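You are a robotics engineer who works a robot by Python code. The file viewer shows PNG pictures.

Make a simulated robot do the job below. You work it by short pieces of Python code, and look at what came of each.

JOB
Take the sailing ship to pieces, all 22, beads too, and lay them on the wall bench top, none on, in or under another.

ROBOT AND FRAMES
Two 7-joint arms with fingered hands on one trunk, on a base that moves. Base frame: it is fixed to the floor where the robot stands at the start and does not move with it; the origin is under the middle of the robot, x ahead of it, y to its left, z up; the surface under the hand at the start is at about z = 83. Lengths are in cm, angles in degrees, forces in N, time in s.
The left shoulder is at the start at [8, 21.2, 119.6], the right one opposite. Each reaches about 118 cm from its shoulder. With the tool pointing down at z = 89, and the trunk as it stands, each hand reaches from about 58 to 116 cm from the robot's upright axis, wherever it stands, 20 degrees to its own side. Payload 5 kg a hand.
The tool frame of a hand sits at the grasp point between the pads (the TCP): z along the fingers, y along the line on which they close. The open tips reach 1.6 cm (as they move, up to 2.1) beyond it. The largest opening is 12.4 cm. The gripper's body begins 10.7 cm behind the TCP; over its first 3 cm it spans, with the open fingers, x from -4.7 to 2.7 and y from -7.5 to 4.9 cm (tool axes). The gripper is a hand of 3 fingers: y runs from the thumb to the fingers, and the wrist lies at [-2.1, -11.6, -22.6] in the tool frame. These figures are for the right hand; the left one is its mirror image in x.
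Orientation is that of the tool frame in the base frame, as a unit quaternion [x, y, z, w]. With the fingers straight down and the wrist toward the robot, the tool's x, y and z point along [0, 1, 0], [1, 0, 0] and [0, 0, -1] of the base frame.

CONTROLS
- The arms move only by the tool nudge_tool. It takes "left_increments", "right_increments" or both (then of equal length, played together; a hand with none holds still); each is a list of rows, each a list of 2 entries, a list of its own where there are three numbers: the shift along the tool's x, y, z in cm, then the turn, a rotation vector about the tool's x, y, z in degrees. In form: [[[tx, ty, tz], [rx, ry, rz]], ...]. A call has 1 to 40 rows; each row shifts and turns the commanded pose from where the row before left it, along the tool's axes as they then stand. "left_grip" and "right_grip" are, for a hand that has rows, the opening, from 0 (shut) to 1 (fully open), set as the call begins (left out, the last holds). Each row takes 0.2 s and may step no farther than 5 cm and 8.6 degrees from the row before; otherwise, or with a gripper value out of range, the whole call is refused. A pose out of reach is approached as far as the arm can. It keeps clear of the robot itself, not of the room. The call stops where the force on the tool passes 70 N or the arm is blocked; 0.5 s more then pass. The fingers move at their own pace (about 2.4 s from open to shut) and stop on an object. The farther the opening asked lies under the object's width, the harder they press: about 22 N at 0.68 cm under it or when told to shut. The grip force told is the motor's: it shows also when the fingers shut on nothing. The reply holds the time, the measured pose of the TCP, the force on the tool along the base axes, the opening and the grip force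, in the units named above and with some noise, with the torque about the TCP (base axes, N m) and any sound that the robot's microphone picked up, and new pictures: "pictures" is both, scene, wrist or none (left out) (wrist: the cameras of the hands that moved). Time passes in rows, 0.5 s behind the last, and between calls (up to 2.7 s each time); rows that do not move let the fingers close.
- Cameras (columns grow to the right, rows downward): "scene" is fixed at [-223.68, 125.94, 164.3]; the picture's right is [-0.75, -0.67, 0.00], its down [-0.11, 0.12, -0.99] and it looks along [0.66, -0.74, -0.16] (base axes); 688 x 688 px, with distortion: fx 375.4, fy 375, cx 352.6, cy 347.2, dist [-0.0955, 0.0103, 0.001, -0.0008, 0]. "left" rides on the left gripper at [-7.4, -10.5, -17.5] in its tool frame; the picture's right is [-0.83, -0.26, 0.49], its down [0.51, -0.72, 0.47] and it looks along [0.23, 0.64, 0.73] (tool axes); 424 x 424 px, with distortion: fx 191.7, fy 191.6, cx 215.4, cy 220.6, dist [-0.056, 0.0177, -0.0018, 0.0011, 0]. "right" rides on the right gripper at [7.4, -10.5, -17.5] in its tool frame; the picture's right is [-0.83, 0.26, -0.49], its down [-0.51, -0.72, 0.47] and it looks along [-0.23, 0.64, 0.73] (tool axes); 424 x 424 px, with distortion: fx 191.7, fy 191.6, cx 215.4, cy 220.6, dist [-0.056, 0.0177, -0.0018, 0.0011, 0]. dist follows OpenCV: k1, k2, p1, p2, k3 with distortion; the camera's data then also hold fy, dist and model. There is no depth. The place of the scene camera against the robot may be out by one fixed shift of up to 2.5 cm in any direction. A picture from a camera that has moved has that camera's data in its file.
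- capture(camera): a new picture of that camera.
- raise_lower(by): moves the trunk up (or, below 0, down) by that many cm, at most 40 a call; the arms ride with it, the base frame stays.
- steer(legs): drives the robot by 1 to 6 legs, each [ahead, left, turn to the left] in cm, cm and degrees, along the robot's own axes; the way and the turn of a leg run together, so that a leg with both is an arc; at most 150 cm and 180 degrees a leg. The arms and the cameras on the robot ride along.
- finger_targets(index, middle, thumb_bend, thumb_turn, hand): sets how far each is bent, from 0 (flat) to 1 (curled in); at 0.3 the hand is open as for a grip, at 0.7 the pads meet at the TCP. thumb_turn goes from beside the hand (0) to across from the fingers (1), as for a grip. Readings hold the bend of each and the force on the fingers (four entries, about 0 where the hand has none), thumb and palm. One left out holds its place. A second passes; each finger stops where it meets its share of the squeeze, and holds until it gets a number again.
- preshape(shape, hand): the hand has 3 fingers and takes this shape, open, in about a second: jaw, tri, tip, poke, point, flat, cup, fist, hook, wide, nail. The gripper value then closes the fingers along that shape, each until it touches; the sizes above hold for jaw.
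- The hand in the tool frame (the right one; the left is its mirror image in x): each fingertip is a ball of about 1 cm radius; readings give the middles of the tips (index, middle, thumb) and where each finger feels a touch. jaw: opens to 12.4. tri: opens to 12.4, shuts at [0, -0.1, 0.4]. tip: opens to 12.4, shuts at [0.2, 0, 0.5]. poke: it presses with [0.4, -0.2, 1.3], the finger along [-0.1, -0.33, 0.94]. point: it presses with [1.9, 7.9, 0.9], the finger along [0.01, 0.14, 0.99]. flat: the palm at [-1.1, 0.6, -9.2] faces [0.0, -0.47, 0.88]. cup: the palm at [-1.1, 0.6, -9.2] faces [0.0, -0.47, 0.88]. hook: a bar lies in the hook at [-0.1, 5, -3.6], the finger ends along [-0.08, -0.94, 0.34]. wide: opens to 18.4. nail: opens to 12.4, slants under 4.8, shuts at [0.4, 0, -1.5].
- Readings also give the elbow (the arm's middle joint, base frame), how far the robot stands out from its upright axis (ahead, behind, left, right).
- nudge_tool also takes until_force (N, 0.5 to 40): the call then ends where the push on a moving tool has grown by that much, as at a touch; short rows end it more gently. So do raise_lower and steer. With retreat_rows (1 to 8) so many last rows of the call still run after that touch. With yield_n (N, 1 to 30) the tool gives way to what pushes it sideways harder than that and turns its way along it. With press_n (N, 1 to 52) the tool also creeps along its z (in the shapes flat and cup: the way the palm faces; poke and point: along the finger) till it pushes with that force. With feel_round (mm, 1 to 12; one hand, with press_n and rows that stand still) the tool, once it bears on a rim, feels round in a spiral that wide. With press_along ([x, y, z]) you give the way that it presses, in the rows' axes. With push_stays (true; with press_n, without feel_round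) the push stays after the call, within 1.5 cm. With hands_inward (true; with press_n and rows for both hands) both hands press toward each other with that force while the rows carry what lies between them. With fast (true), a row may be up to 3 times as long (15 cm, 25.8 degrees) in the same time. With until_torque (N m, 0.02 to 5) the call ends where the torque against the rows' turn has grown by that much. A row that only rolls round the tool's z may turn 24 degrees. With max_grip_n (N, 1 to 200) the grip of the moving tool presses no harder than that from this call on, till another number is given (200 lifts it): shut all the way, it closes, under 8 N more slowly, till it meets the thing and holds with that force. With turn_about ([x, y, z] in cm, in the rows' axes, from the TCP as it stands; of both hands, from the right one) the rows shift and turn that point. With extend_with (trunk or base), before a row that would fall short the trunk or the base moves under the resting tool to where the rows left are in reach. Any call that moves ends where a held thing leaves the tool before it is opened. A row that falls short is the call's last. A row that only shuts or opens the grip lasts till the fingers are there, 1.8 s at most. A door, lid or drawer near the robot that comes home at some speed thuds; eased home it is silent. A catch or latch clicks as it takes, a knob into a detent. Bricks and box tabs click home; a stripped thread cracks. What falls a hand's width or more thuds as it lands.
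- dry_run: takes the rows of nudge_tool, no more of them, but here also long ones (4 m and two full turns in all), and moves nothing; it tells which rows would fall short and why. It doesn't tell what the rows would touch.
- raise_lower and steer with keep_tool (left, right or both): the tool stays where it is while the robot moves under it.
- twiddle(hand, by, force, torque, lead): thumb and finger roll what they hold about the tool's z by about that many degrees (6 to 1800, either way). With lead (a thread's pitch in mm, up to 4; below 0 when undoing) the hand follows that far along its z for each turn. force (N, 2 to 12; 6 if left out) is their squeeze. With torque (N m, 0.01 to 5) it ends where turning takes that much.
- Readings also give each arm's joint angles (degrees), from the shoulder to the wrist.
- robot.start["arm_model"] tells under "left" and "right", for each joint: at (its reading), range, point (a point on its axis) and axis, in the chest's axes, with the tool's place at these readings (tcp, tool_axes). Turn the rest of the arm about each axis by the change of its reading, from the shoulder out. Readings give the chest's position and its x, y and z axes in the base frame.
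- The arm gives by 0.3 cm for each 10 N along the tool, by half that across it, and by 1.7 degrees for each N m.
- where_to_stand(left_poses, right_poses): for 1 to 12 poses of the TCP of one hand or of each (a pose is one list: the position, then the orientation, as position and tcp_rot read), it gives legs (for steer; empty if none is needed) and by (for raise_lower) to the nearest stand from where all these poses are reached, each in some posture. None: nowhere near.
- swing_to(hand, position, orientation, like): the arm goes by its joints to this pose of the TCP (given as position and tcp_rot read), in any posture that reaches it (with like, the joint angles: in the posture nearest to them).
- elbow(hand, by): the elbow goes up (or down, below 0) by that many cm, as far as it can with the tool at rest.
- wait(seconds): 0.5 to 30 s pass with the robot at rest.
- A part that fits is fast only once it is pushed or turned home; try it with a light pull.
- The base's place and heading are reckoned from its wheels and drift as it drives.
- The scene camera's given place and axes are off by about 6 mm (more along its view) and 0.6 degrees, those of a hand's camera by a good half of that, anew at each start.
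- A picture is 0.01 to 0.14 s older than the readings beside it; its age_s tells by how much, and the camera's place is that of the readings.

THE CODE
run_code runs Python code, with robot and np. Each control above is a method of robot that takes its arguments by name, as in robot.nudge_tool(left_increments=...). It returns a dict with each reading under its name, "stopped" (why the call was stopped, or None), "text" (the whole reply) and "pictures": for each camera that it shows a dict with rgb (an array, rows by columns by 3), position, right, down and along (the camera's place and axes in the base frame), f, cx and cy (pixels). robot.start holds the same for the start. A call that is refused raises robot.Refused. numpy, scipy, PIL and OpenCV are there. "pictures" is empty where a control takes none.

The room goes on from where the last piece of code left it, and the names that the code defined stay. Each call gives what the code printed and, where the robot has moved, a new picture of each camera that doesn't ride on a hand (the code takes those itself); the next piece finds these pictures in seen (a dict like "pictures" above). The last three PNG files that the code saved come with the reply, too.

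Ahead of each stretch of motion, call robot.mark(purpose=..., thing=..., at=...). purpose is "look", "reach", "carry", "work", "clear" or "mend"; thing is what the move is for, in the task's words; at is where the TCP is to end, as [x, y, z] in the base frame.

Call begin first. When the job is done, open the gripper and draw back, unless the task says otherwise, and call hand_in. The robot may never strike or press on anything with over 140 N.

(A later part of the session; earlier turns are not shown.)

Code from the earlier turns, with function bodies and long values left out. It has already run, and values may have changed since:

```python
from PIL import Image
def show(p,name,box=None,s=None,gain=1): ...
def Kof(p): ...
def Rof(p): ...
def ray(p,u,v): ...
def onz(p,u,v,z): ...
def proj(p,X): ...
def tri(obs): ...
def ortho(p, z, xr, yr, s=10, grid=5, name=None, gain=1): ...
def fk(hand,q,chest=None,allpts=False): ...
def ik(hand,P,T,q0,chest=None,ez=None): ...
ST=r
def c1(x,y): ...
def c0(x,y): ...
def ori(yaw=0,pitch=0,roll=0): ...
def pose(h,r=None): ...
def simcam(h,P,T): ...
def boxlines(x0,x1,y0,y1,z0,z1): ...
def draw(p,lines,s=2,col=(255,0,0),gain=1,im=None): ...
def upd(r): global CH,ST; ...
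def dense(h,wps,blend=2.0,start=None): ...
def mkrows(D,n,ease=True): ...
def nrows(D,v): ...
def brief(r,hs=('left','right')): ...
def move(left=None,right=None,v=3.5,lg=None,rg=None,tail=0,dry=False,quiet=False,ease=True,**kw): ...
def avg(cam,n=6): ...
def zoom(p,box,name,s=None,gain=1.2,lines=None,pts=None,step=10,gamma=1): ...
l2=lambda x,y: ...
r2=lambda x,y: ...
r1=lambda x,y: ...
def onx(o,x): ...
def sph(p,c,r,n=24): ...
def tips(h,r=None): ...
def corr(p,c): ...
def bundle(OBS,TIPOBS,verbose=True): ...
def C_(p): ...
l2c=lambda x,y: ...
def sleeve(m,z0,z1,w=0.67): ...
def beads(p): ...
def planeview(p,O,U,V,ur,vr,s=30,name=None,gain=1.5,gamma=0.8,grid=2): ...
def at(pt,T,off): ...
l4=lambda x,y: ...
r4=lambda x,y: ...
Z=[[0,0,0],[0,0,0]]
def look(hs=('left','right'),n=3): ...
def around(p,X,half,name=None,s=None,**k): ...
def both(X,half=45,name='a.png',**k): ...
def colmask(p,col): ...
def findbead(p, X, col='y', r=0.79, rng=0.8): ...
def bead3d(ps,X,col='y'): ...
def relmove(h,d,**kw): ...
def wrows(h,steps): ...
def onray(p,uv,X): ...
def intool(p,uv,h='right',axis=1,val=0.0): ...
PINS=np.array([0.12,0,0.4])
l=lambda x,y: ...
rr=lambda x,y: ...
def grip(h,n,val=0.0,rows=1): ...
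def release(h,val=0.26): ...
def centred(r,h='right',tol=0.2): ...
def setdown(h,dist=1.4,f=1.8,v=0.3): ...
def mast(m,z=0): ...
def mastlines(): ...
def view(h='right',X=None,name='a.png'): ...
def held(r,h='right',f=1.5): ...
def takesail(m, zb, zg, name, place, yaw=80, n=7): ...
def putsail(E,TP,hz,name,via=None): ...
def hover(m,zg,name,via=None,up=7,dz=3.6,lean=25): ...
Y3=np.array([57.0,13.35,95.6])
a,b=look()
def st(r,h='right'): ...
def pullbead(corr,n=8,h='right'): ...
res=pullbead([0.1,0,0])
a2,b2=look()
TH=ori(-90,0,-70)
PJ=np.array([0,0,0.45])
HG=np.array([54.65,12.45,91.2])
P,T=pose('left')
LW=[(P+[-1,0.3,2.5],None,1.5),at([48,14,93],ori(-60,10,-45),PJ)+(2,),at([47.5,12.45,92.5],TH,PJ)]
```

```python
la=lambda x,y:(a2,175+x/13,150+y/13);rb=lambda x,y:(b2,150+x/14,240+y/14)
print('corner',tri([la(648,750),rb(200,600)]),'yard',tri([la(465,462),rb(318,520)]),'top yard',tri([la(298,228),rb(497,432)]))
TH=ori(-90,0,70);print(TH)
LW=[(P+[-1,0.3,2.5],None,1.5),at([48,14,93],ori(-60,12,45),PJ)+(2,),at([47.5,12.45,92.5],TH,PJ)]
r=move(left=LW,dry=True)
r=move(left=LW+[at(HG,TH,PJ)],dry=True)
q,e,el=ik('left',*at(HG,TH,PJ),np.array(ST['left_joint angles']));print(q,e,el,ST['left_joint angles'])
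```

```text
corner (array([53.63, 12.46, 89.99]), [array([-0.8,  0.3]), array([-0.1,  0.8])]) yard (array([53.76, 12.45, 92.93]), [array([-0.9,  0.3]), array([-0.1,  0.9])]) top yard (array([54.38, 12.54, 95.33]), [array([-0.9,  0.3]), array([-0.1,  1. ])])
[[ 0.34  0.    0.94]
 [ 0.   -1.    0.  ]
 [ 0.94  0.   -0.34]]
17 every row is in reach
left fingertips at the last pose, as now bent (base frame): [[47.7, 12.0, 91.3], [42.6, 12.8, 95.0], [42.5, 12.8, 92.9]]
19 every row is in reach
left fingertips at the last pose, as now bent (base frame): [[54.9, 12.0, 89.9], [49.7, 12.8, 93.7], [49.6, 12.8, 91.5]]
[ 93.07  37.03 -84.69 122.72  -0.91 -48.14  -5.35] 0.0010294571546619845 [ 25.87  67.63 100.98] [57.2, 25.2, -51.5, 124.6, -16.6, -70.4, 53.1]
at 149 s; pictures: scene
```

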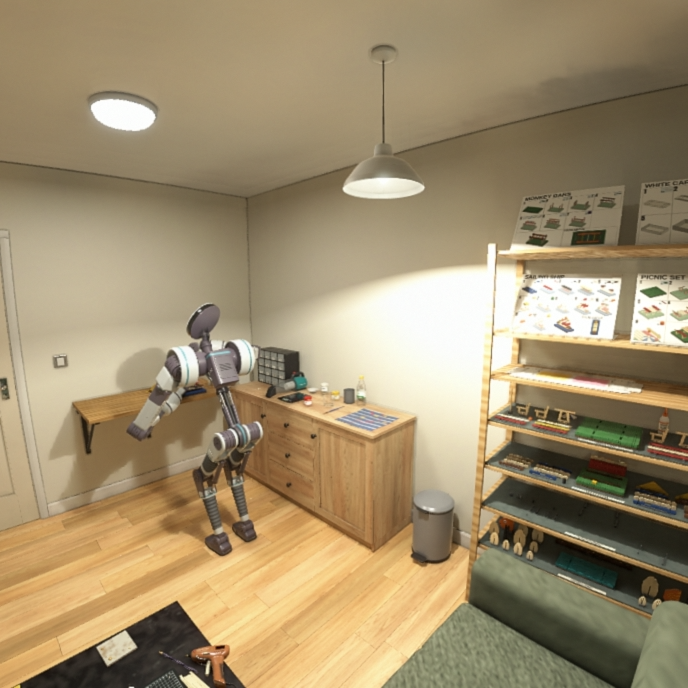

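```python
robot.mark(purpose="reach",thing="white sail of the mizzen mast, to hold the mast down",at=list(map(float,at(HG,TH,PJ)[0])))
LW=[(P+[-1,0.3,3.2],None,1.5),at([47.5,14,93.3],ori(-60,12,45),PJ)+(2,),at([46.5,12.7,92.6],TH,PJ)]
r=move(left=LW,v=3.5);st(r)
if r['stopped'] is None:
    r=upd(robot.preshape(shape='jaw',hand='left'));st(r)
    r=move(left=[at([51.0,12.5,91.1],TH,PJ)],lg=0.17,v=0.45,tail=2);st(r);print(r['left_fingertips'])
    a,b=look()
    zoom(a,(130,170,330,350),'a.png',pts=np.vstack([tips('left'),HG]));zoom(b,(100,200,260,360),'b.png',pts=np.vstack([tips('left'),HG]));
```

```text
left pos [46.45, 12.64, 91.98] F [-0.3, -0.6, -0.2] M [0.0, -0.01, -0.01] gap 0.01 gf 0.0 ff [0.0, 0.0, 0.1, 0.0, 0.0, 0.0] elb [23.11, 68.26, 97.1]
{'right_touch': [[0.43, 0.44, 0.44], None, [0.0, -1.06, 0.28]], "left joints allow a turn about the tool's z of": [210.0, -240.0]}
  z 96.71 F [0.3, -0.1, -0.4] ff 7.6 7.4 touch [[0.43, 0.44, 0.44], None, [0.0, -1.06, 0.28]] tips [0.44, 0.77, 0.48] [-0.02, -1.52, 0.31] None None
  z 96.71 F [1.0, -0.9, -0.3] ff 7.4 7.4 touch [[0.4, 0.4, 0.49], None, [0.0, -0.99, 0.27]] tips [0.44, 0.77, 0.48] [-0.02, -1.52, 0.31] None None
left pos [50.51, 12.63, 91.15] F [0.0, 0.4, 0.0] M [-0.03, 0.01, 0.02] gap 2.03 gf 0.1 ff [0.1, 0.0, 0.1, 0.0, 0.0, 0.0] elb [23.4, 67.71, 97.34]
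{'left_mean force': [-0.1, 1.02, 0.27], 'right_mean force': [0.42, 0.23, -0.37], 'right_touch': [[0.43, 0.44, 0.53], None, [0.0, -1.01, 0.28]], "left joints allow a turn about the tool's z of": [210.0, -240.0]}
  z 96.71 F [-0.7, 0.6, 0.3] ff 7.2 7.4 touch [[0.43, 0.44, 0.53], None, [0.0, -1.01, 0.28]] tips [0.44, 0.77, 0.48] [-0.02, -1.52, 0.31] None None
[[-0.81, 1.95, 0.44], [1.57, 2.14, 0.4], [0.02, -2.22, 0.34]]
at 157 s; pictures: scene, a.png, b.png
```

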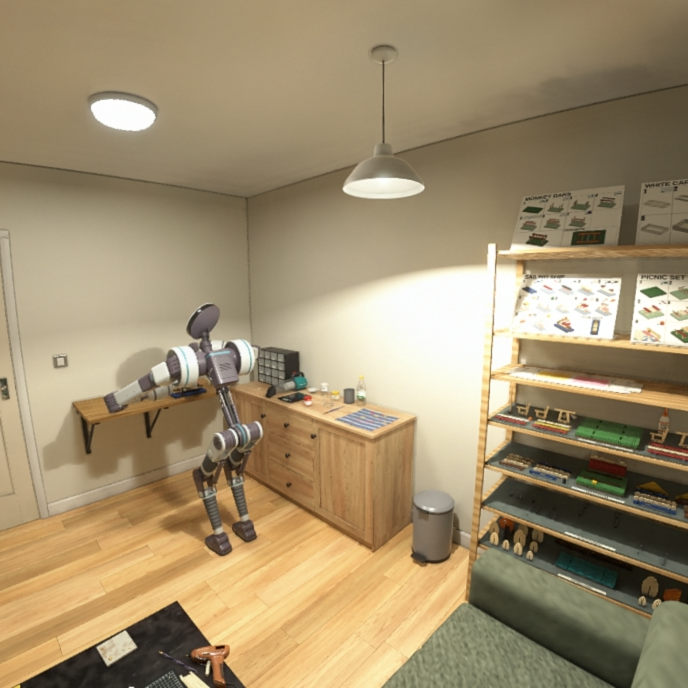

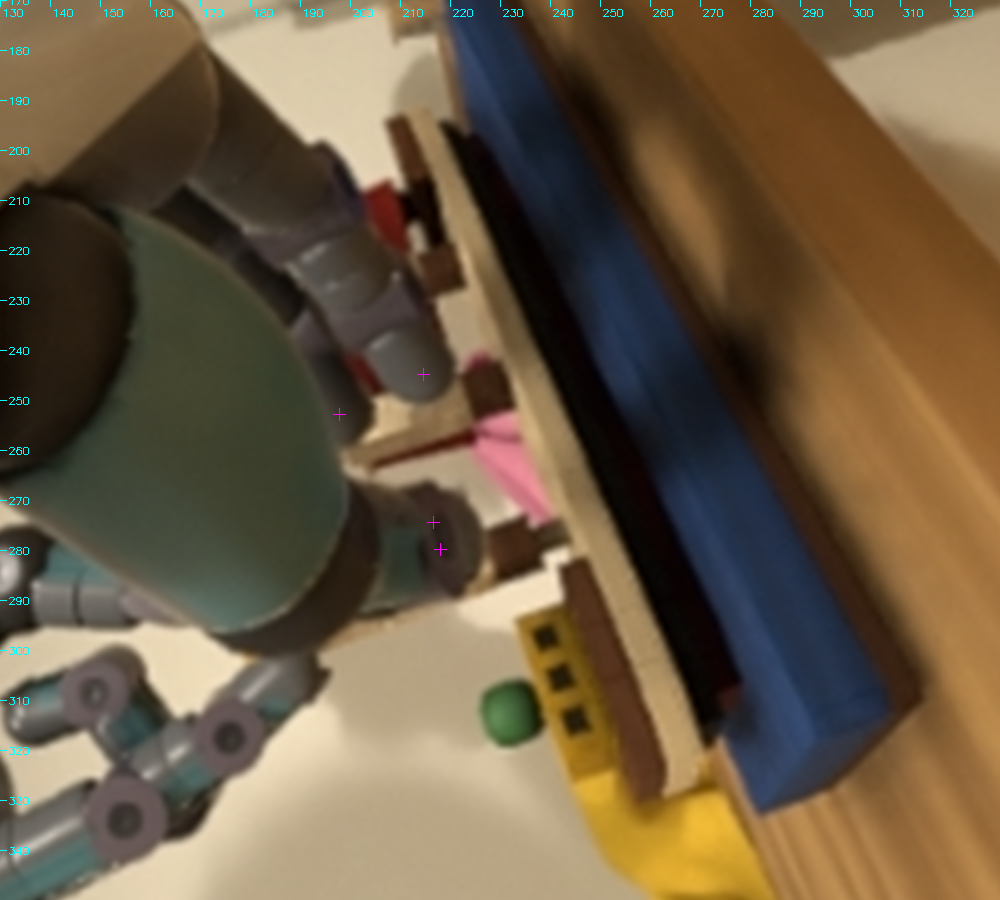

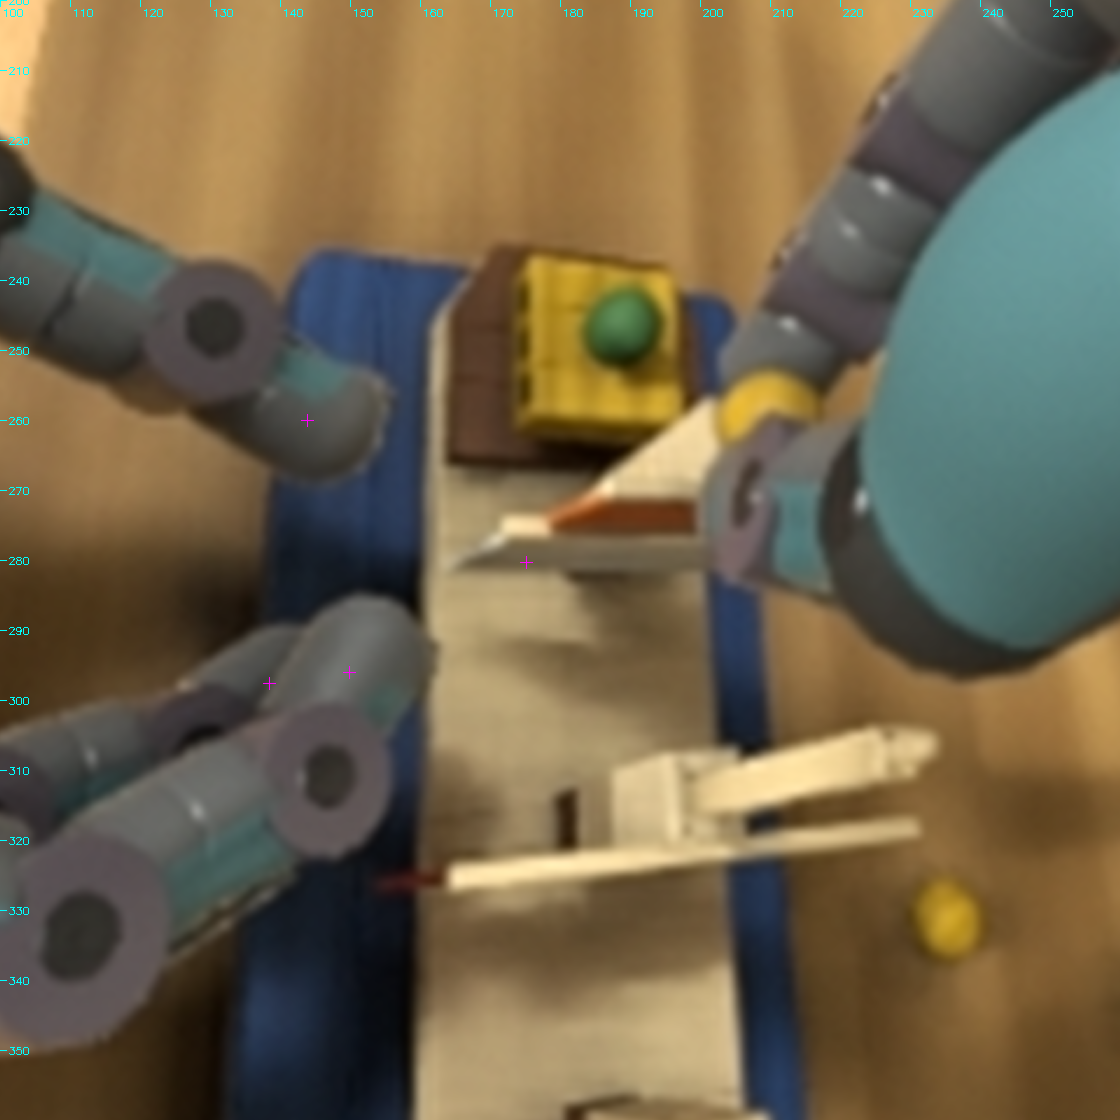

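```python
HG=np.array([54.7,12.55,91.05])
r=move(left=[at(HG,TH,PJ)],v=1.0,until_force=3);st(r)
if r['stopped'] is None:
    r=grip('left',14,rows=4);st(r)
a,b=look()
zoom(a,(160,200,290,330),'a.png',s=6,pts=np.vstack([tips('left'),HG]));zoom(b,(120,220,240,340),'b.png',s=7,pts=np.vstack([tips('left'),HG]));
```

```text
left pos [54.31, 12.48, 91.33] F [-0.6, 0.3, -0.3] M [0.01, -0.02, 0.0] gap 2.03 gf 0.0 ff [0.0, 0.1, 0.0, 0.0, 0.0, 0.1] elb [24.39, 67.45, 98.24]
{'right_touch': [[0.34, 0.37, 0.48], None, [-0.05, -1.07, 0.27]], "left joints allow a turn about the tool's z of": [220.0, -240.0]}
  z 96.71 F [0.1, 0.4, 0.0] ff 7.5 7.5 touch [[0.34, 0.37, 0.48], None, [-0.05, -1.07, 0.27]] tips [0.44, 0.77, 0.48] [-0.02, -1.52, 0.31] None None
left pos [54.3, 12.48, 91.29] F [-0.6, -0.5, -0.2] M [0.0, 0.01, 0.01] gap 0.02 gf 14.4 ff [7.1, 3.0, 0.0, 0.0, 9.5, 0.1] elb [24.39, 67.45, 98.24]
{'left_mean force': [0.24, -0.22, 0.17], 'left_touch': [[-0.83, 0.15, 0.4], [1.71, 0.27, 0.37], [0.03, 0.08, 0.25]], 'right_mean force': [0.04, 0.4, 0.24], 'right_touch': [[0.42, 0.41, 0.53], None, [-0.04, -0.89, 0.32]], "left joints allow a turn about the tool's z of": [220.0, -240.0]}
[[-0.8, 0.62, 0.44], [1.44, 0.74, 0.42], [0.04, -0.51, 0.15]]
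  z 96.71 F [-0.3, 0.7, -0.5] ff 7.6 7.4 touch [[0.42, 0.41, 0.53], None, [-0.04, -0.89, 0.32]] tips [0.44, 0.77, 0.48] [-0.02, -1.52, 0.31] None None
at 161 s; pictures: scene, a.png, b.png
```

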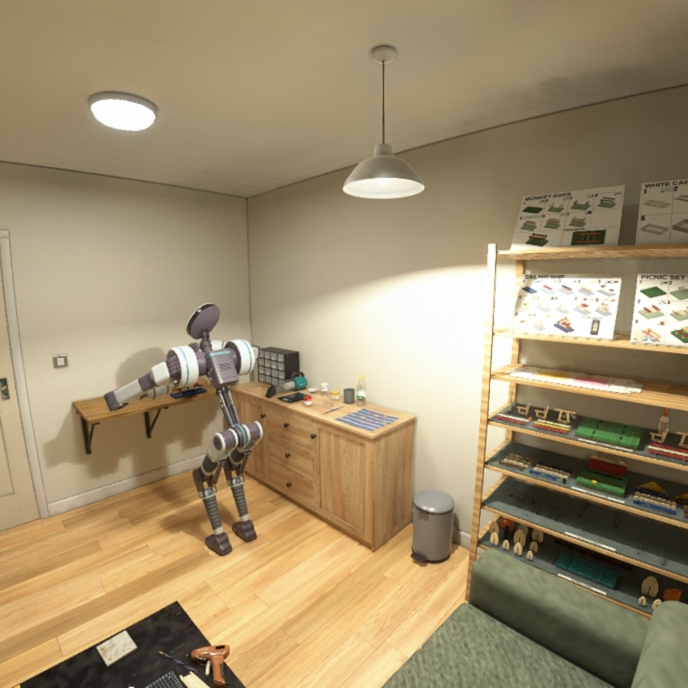

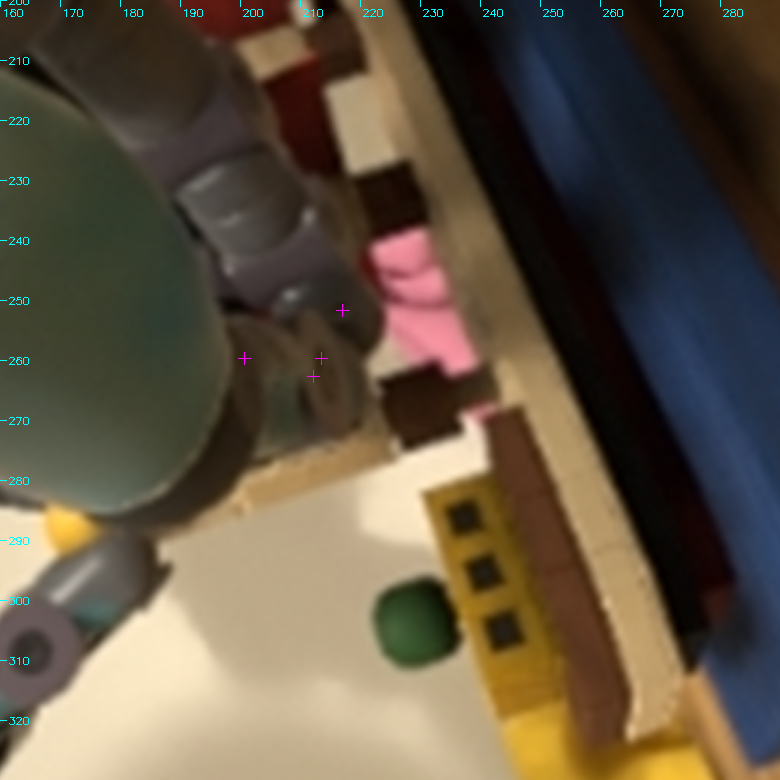

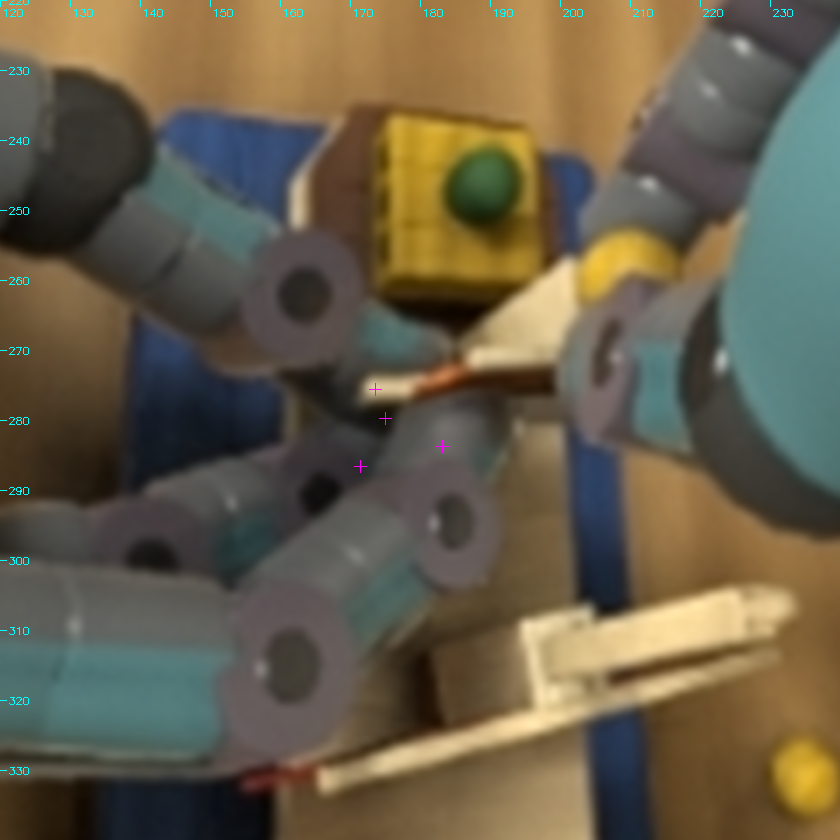

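```python
robot.mark(purpose="work",thing="pull the yellow bead off the mizzen mast",at=[57.05,13.25,98.8])
def pull(h='right',steps=4,dz=0.15):
    for i in range(steps):
        r=upd(robot.nudge_tool(**{h+'_increments':wrows(h,[[0,0,dz]]*2)}));st(r,h);o='left' if h=='right' else 'right';print('   other',r[o+'_ft_force'],r.get(o+'_touch'))
        popped='pop' in str(r.get('heard'))
        if not centred(r,h,tol=0.25): return 'lost'
        t=r[h+'_touch'];f=r[h+'_fingertips']
        if popped:
            r=upd(robot.nudge_tool(**{h+'_increments':wrows(h,[[0,0,.4]]*4)},max_grip_n=5));st(r,h);return 'off'
        if (t[0][2]+t[2][2]-f[0][2]-f[2][2])/2>0.22: return 'slipping'
    return 'nopop'
res=pull();print(res)
a,b=both(Y3+[0,0,1.5],half=40);
```

```text
z 96.96 F [-0.5, 0.0, -2.7] ff 7.2 7.4 touch [[0.46, 0.41, 0.44], None, [-0.03, -1.02, 0.26]] tips [0.44, 0.77, 0.48] [-0.02, -1.52, 0.31] None None
   other [-0.4, 0.1, 1.7] [[-0.92, 0.15, 0.41], [1.66, 0.26, 0.28], [-0.03, 0.07, 0.17]]
off 0.01
  z 97.41 F [1.7, -0.5, -0.3] ff 2.2 1.8 touch [[0.88, -0.07, 0.35], None, [0.63, -0.95, 0.71]] tips [0.39, 0.22, 0.46] [-0.06, -0.76, 0.17] None None
   other [-3.3, -1.2, -0.2] [[-0.89, 0.29, 0.46], [1.5, 0.08, 0.38], [0.08, 0.02, 0.39]]
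off 0.59
lost
at 162 s; pictures: scene, a.png
```

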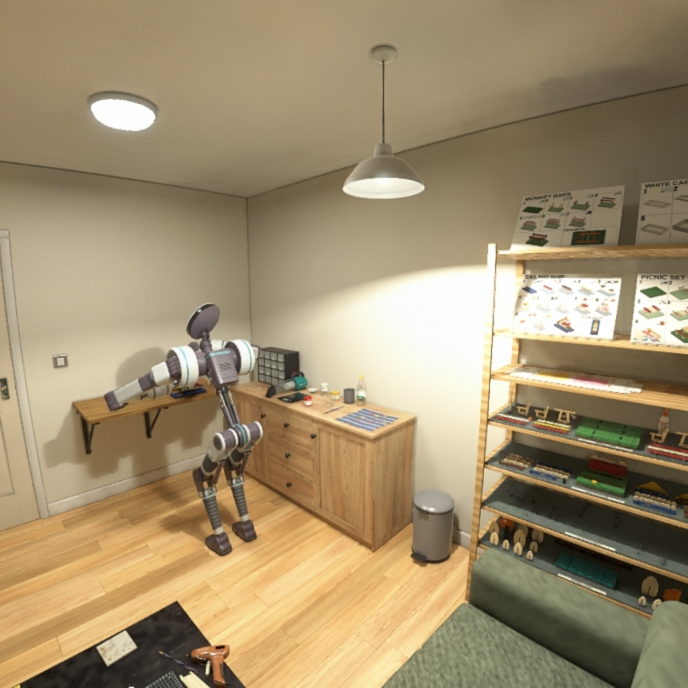

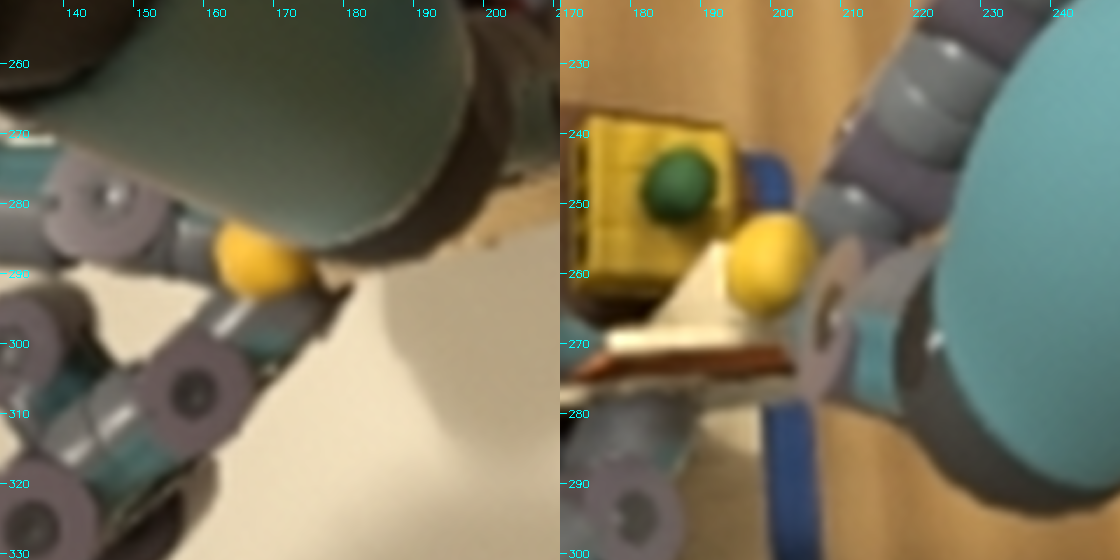

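```python
robot.mark(purpose="mend",thing="yellow bead of the mizzen mast",at=[57.8,13.2,98.0])
r=release('right',0.24);st(r)
TS=ori(90,0,32);G=np.array([56.85,13.15,93.7])
PL,TLc=pose('left')
RW=[at(G+[1.3,0,4.0],TS,PINS)];LW=[(PL+[0,0,-0.85],None)]
r=move(left=LW,right=RW,v=2.5);print(r['left_fingertips'])
a,b=look()
zoom(a,(130,200,290,350),'a.png',s=6,pts=np.vstack([G]));zoom(b,(140,200,260,340),'b.png',s=7,pts=np.vstack([G,G+[0,0.1,2]]));
```

```text
z 97.55 F [-0.6, -0.6, 0.4] ff 0.0 0.0 touch None tips [0.21, 2.42, 0.46] [-0.06, -2.68, 0.28] None None
left pos [54.28, 12.5, 90.48] F [0.0, -0.7, -0.3] M [-0.04, 0.0, -0.05] gap 0.02 gf 10.3 ff [5.7, 2.1, 0.0, 0.0, 7.3, 0.0] elb [24.39, 66.96, 97.59]
right pos [58.55, 13.21, 97.89] F [0.9, -0.8, 0.3] M [0.02, 0.01, 0.02] gap 3.14 gf 0.2 ff [0.0, 0.1, 0.0, 0.0, 0.1, 0.1] elb [33.72, -19.64, 112.04]
{'left_touch': [[-0.83, 0.12, 0.5], [1.48, 0.18, 0.44], [0.14, 0.0, 0.37]], "left joints allow a turn about the tool's z of": [220.0, -240.0], "right joints allow a turn about the tool's z of": [190.0, -40.0]}
[[-0.82, 0.63, 0.51], [1.58, 0.55, 0.54], [0.08, -0.53, 0.21]]
at 167 s; pictures: scene, a.png, b.png
```

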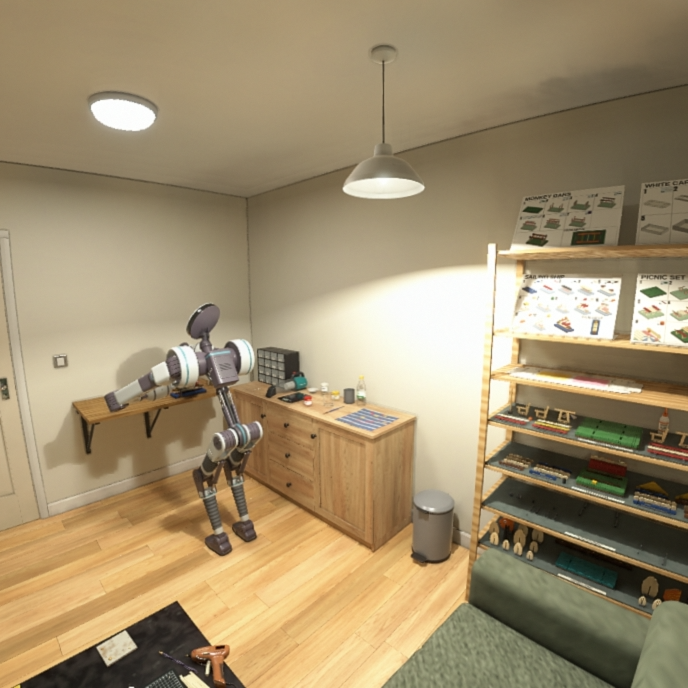

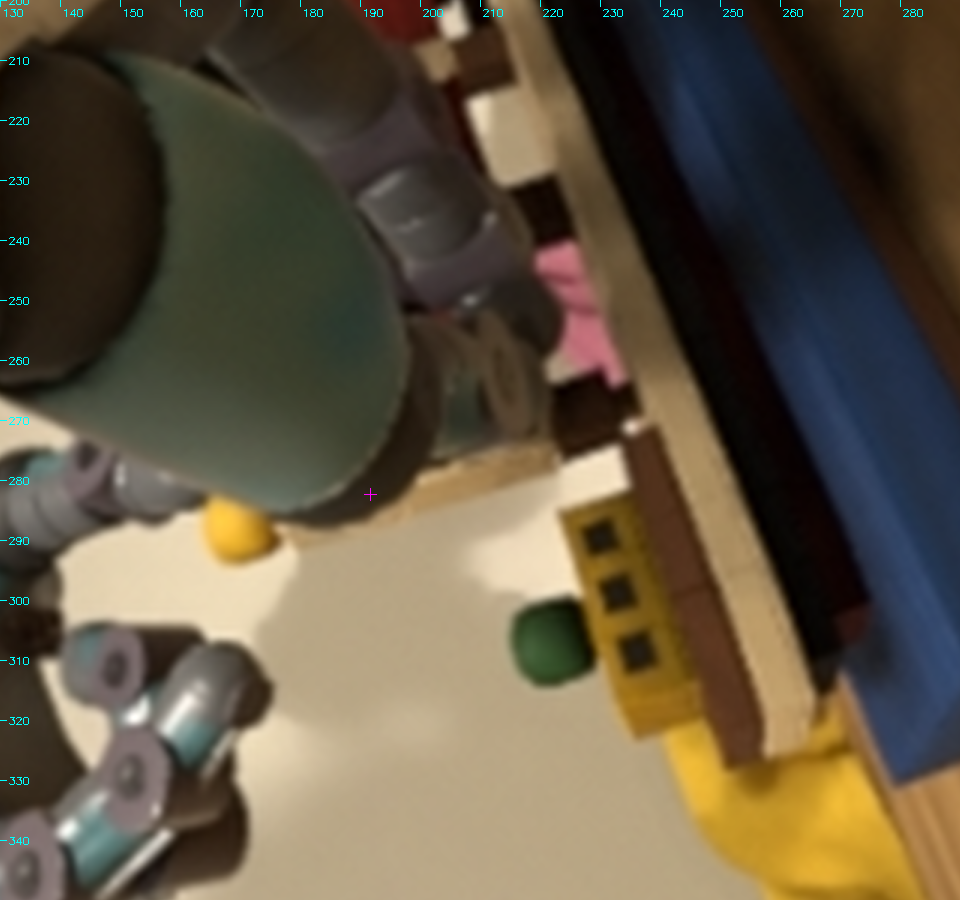

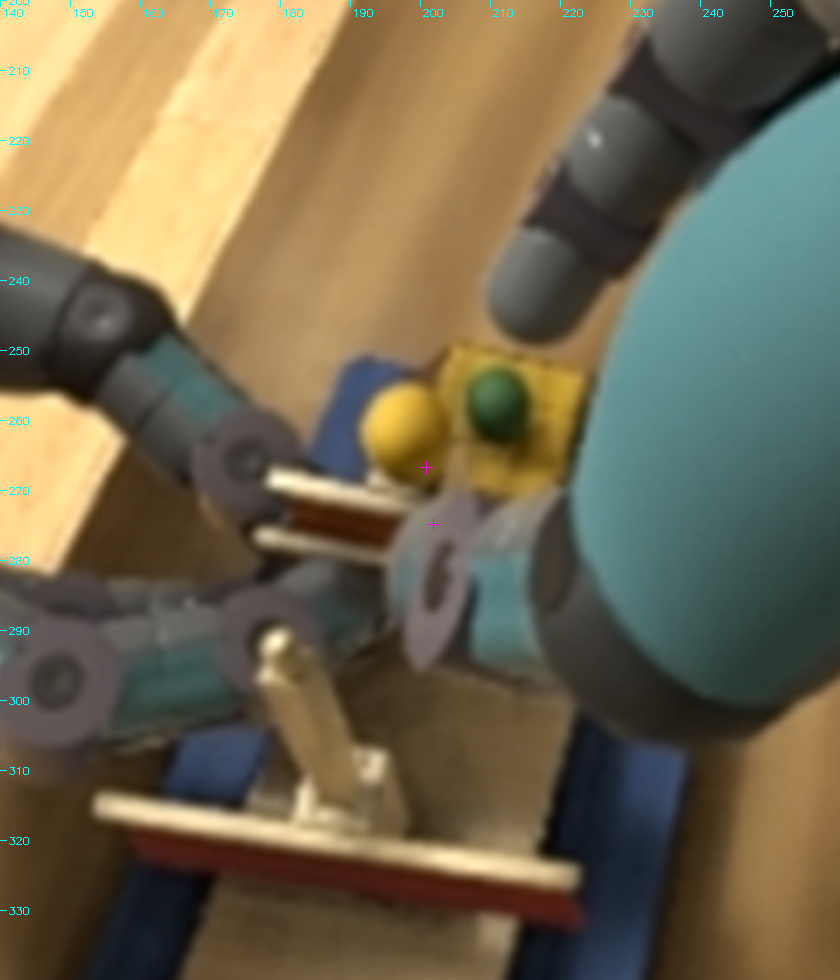

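```python
Y3,e=tri([(b,197.9,261.4),(a,169.8,287.6)]);print(Y3,e)
foot=np.array([56.85,13.25,88.1]);ax=(Y3-foot)/(Y3[2]-foot[2]);G=foot+ax*(Y3[2]-2.0-88.1)+[0,-0.1,0];print(G)
robot.mark(purpose="reach",thing="orange sail of the mizzen mast",at=list(map(float,at(G,TS,PINS)[0])))
r=move(right=[at(G,TS,PINS)],v=1.3,until_force=3);print(ST['left_ft_force'])
if r['stopped'] is None:
    r=grip('right',12,rows=4)
a,b=look()
zoom(a,(130,200,290,350),'a.png',s=5,pts=np.vstack([G]));zoom(b,(160,210,250,320),'b.png',s=7,pts=np.vstack([G]));
```

```text
[56.42 13.3  96.35] [array([-0.8,  1.4]), array([-0.2,  1.7])]
[56.52 13.19 94.35]
right pos [56.85, 13.06, 94.68] F [-1.2, 0.1, -0.4] M [0.02, -0.05, 0.03] gap 3.14 gf 0.0 ff [0.1, 0.0, 0.0, 0.0, 0.1, 0.0] elb [32.66, -21.5, 110.53]
{'left_touch': [[-0.79, 0.14, 0.39], [1.62, 0.18, 0.43], [0.1, -0.02, 0.31]], "right joints allow a turn about the tool's z of": [200.0, -40.0]}
[0.4, -0.9, -0.1]
right pos [56.85, 13.07, 94.69] F [-0.2, 0.7, 0.1] M [0.01, -0.01, 0.0] gap 1.14 gf 12.2 ff [10.7, 0.0, 0.0, 0.1, 10.1, 0.0] elb [32.66, -21.5, 110.53]
{'left_mean force': [0.01, -0.68, 0.02], 'left_touch': [[-0.84, 0.13, 0.57], [1.54, 0.15, 0.31], [-0.01, 0.01, 0.24]], 'right_mean force': [0.05, 0.12, 0.15], 'right_touch': [[0.24, 0.66, 0.43], None, [0.08, -0.82, 0.17]], "right joints allow a turn about the tool's z of": [200.0, -40.0]}
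[[0.3, 1.43, 0.48], [-1.18, -0.38, -6.98], [-0.02, -1.57, 0.28]]
at 172 s; pictures: scene, a.png, b.png
```

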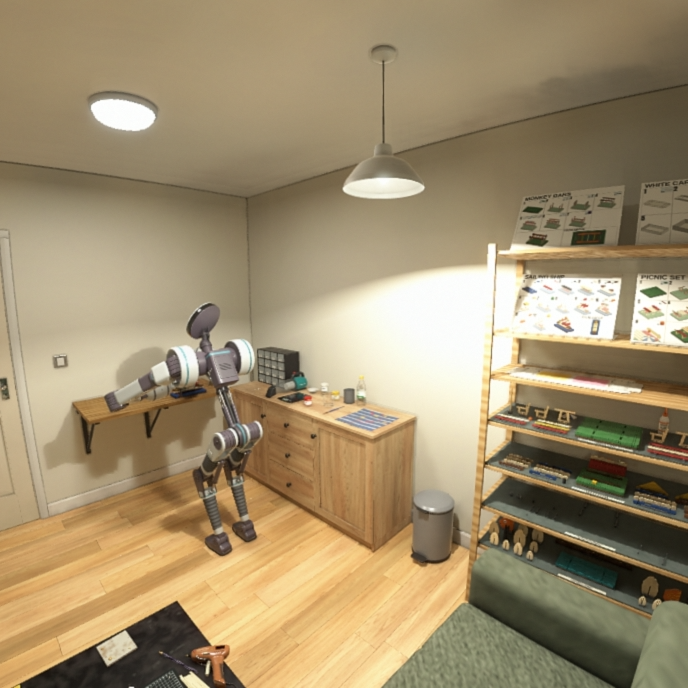

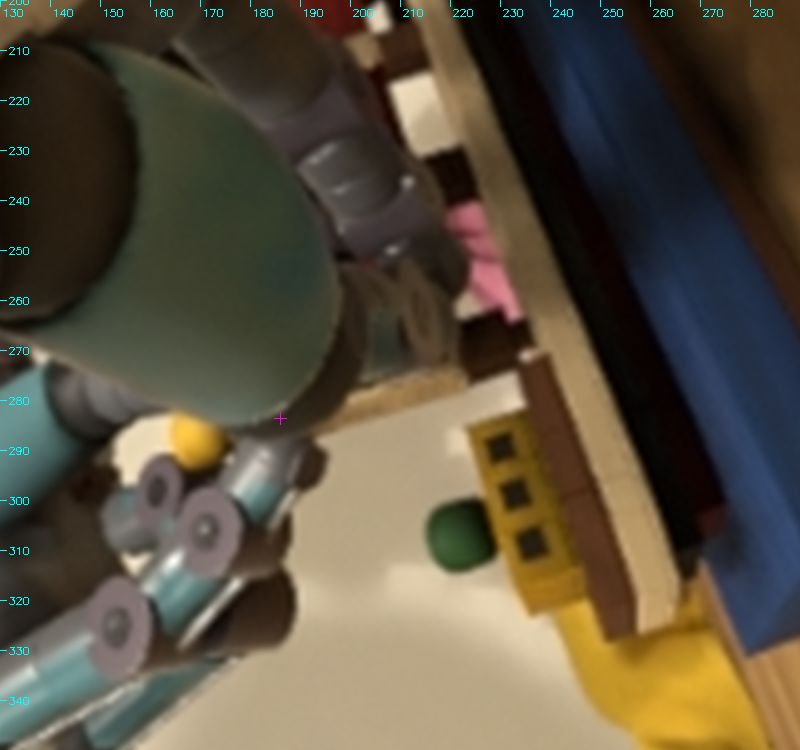

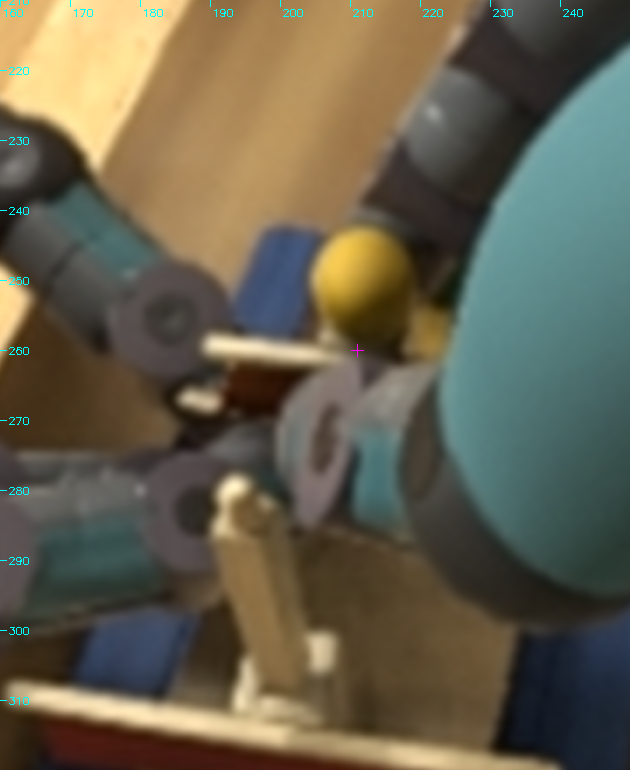

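```python
robot.mark(purpose="work",thing="push the mizzen's bead loose with its top sail",at=[56.85,13.07,95.4])
def pry(h,maxd=1.2,dz=0.15,fmax=14):
    o='left' if h=='right' else 'right';d=0;fm=0
    while d<maxd:
        r=upd(robot.nudge_tool(**{h+'_increments':wrows(h,[[0,0,dz]])}));d+=dz
        print(round(d,2),'z',r[h+'_position'][2],'F',r[h+'_ft_force'],'other',r[o+'_ft_force'],'ff',r[h+'_finger forces'],r.get(h+'_touch'),r.get('heard'),r['stopped'])
        f=-r[h+'_ft_force'][2]
        if 'pop' in str(r.get('heard')): return 'pop'
        if r['stopped'] or f>fmax or (fm>3.5 and f<fm-2.8): return 'stop'
        fm=max(fm,f)
    return 'none'
print(pry('right'))
a,b=look()
zoom(a,(130,200,290,350),'a.png',s=5);zoom(b,(160,210,250,320),'b.png',s=7);
```

```text
0.15 z 94.7 F [0.6, 0.8, -0.9] other [-0.1, -0.9, 1.2] ff [10.5, 0.1, 0.1, 0.0, 10.1, 0.1] [[0.21, 0.69, 0.52], None, [0.11, -0.8, 0.17]] None None
0.3 z 94.85 F [-0.2, -0.1, -1.7] other [0.8, -0.5, 2.5] ff [10.0, 0.0, 0.0, 0.1, 9.7, 0.0] [[0.22, 0.66, 0.56], None, [0.05, -0.78, 0.22]] None None
0.45 z 95.15 F [-0.3, 1.0, -1.8] other [0.9, -0.6, -0.3] ff [9.6, 0.0, 0.0, 0.1, 8.6, 0.1] [[0.26, 0.66, 0.42], None, [-0.01, -0.85, 0.26]] None None
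0.6 z 95.18 F [1.2, 1.0, -1.9] other [0.2, 0.6, 0.6] ff [9.1, 0.1, 0.0, 0.0, 8.8, 0.0] [[0.32, 0.7, 0.41], None, [0.08, -0.76, 0.12]] None None
0.75 z 95.4 F [-0.6, 1.0, -3.0] other [0.7, -0.3, 2.4] ff [9.0, 0.0, 0.0, 0.0, 8.6, 0.1] [[0.33, 0.64, 0.42], None, [-0.02, -0.86, 0.14]] None None
0.9 z 95.37 F [-0.5, 1.0, -3.5] other [1.3, -1.4, 1.0] ff [8.8, 0.0, 0.1, 0.0, 8.7, 0.1] [[0.34, 0.68, 0.43], None, [-0.05, -0.86, 0.11]] None None
1.05 z 95.41 F [0.6, 0.1, -3.7] other [0.7, -0.3, 1.3] ff [8.8, 0.0, 0.1, 0.0, 8.7, 0.0] [[0.22, 0.69, 0.37], None, [-0.02, -0.79, 0.12]] None None
1.2 z 95.79 F [0.4, 1.2, -2.3] other [0.0, -1.3, 1.9] ff [8.8, 0.0, 0.0, 0.1, 8.6, 0.0] [[0.25, 0.64, 0.48], None, [0.03, -0.76, 0.08]] None None
none
at 176 s; pictures: scene, a.png, b.png
```

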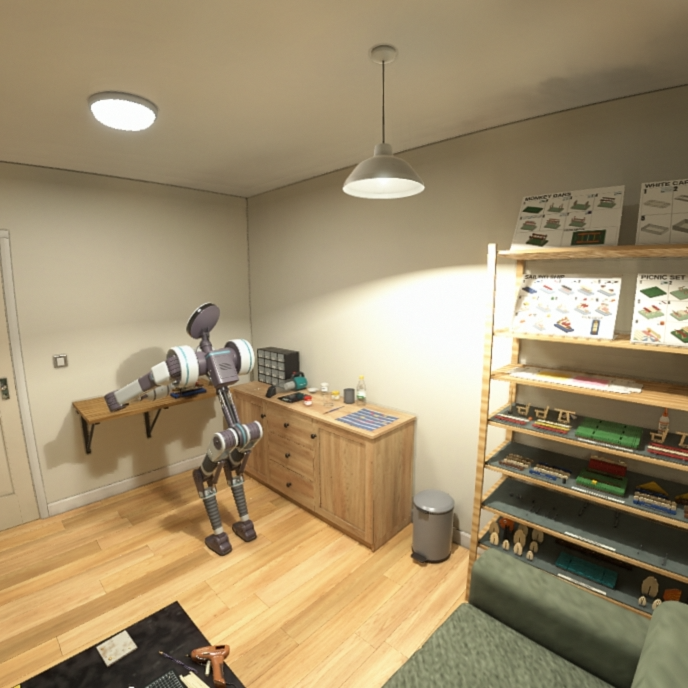

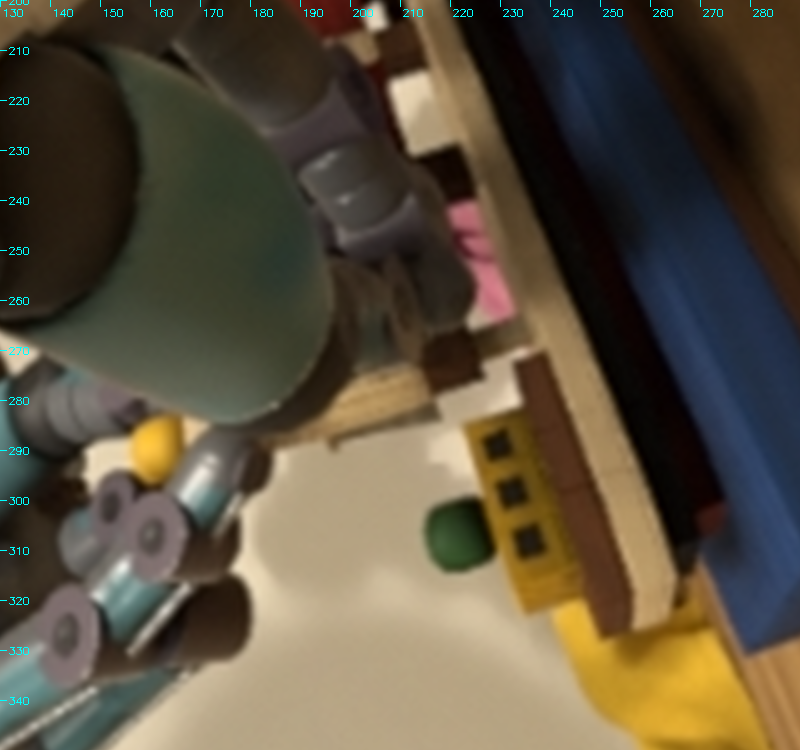

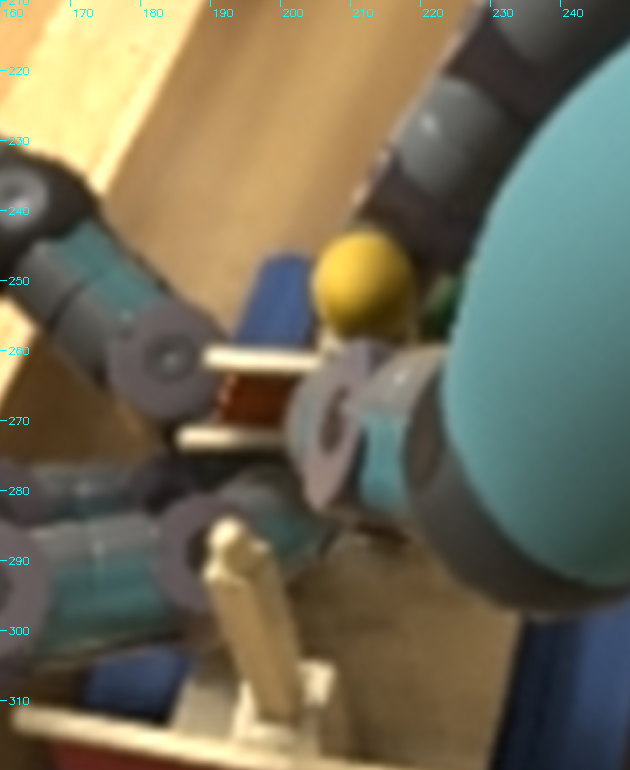

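```python
brief(ST);print(ST['left_fingertips'],ST['left_bend'],tips('left'),ST['right_fingertips'],tips('right'))
zoom(a,(150,230,260,320),'a.png',gain=1.8,gamma=0.8,pts=np.vstack([tips('left'),tips('right')]));zoom(b,(130,220,250,340),'b.png',gain=1.6,gamma=0.8,pts=np.vstack([tips('left'),tips('right')]));
```

```text
left pos [54.42, 12.45, 90.49] F [0.0, -1.3, 1.9] M [0.05, 0.0, -0.01] gap 0.02 gf 14.1 ff [0.1, 5.9, 0.1, 0.1, 0.0, 0.1] elb [24.12, 67.52, 97.67]
right pos [56.71, 13.01, 95.79] F [0.4, 1.2, -2.3] M [0.06, 0.01, -0.01] gap 0.83 gf 11.9 ff [8.8, 0.0, 0.0, 0.1, 8.6, 0.0] elb [32.5, -21.44, 110.98]
{'left_touch': [None, [1.67, 0.6, 0.43], None], 'right_touch': [[0.25, 0.64, 0.48], None, [0.03, -0.76, 0.08]], "right joints allow a turn about the tool's z of": [190.0, -40.0]}
[[-0.8, -0.29, 0.22], [1.59, 0.93, 0.57], [0.37, -0.01, -0.05]] [0.73, 0.7, 0.71, 1.0] [[54.36 12.74 89.66]
 [55.49 11.53 91.8 ]
 [54.5  12.46 90.86]] [[0.33, 1.0, 0.47], [-1.2, -0.27, -7.09], [-0.04, -1.29, 0.23]] [[ 56.18  14.01  95.56]
 [ 61.46  12.77 101.19]
 [ 56.63  11.72  95.58]]
at 176 s; pictures: a.png, b.png
```

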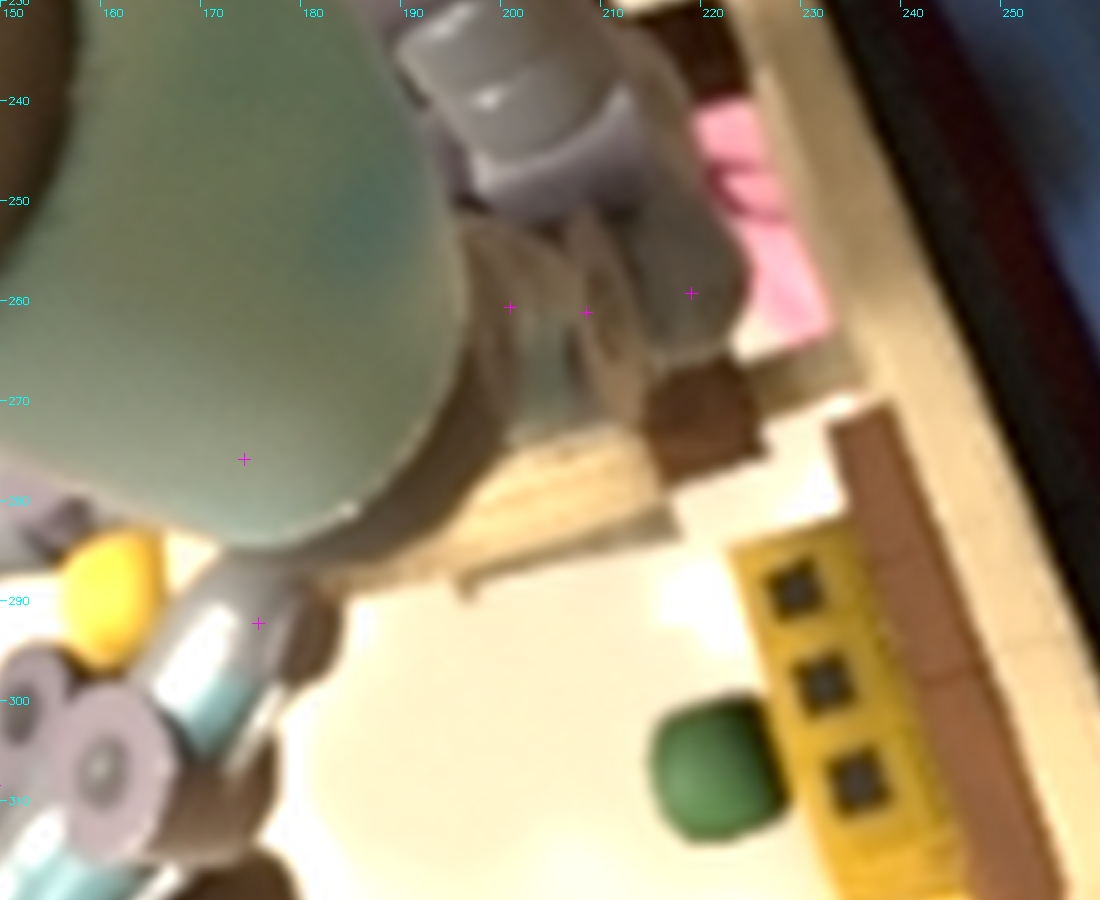

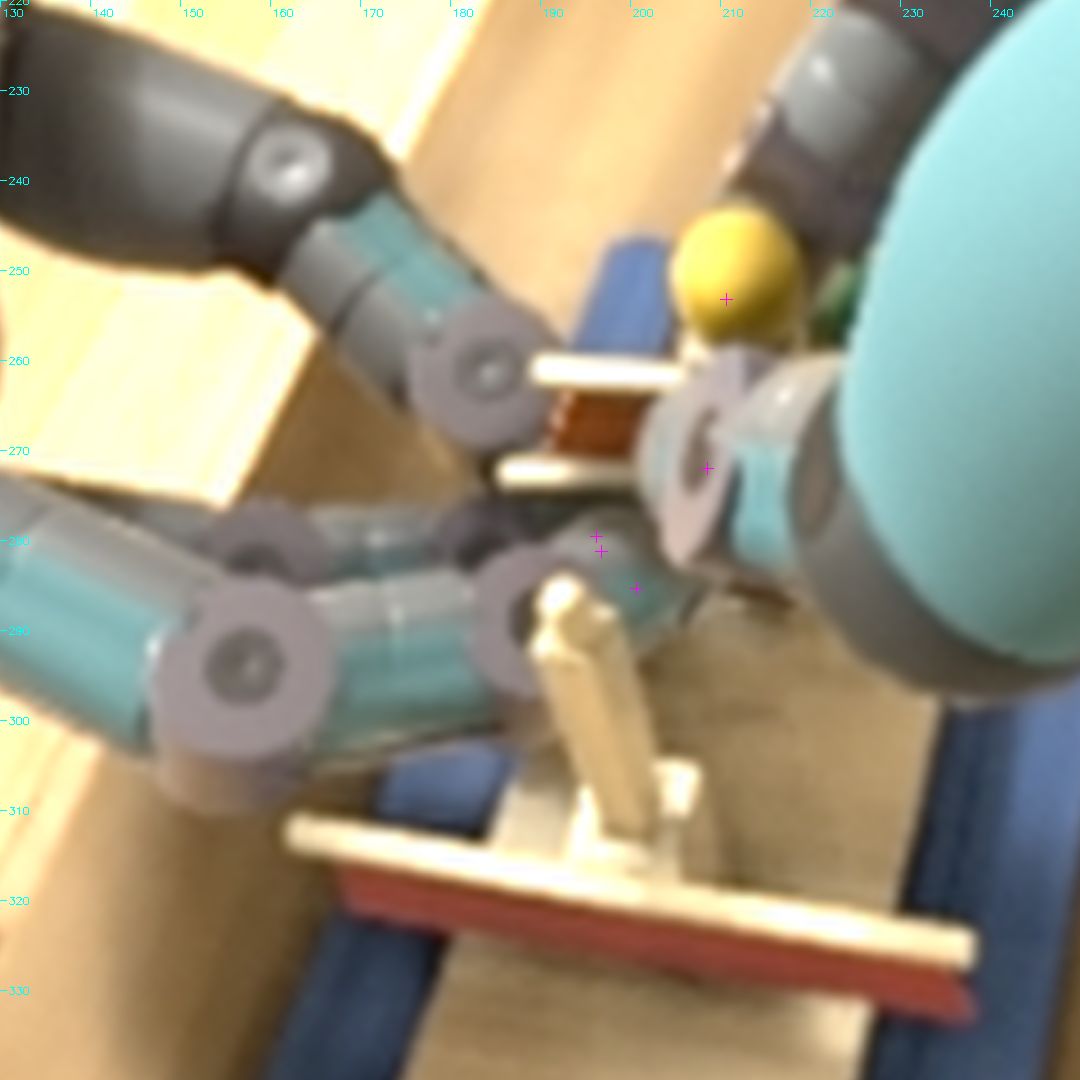

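```python
for n,uv in dict(sleevebot=(216,278.5),collarbot=(226.5,275.5),decktop_peg=(232.5,269),bead=(161.5,290)).items():
    print(n,onx((a,*uv),56.1 if n!='bead' else 56.4))
print(tri([(a,161.3,290),(b,211.6,250.3)]),tri([(a,222,306.5),(b,228,252)]))
```

```text
sleevebot [56.1  13.99 90.7 ]
collarbot [56.1  14.06 89.46]
decktop_peg [56.1  13.54 88.56]
bead [56.4  13.08 97.29]
(array([56.56, 13.12, 97.43]), [array([-0.3,  1.2]), array([-0.6,  1.2])]) (array([57.5 , 17.02, 91.18]), [array([-0.6,  3. ]), array([-0.9,  2.1])])
at 176 s; pictures: none, as the robot has not moved
```

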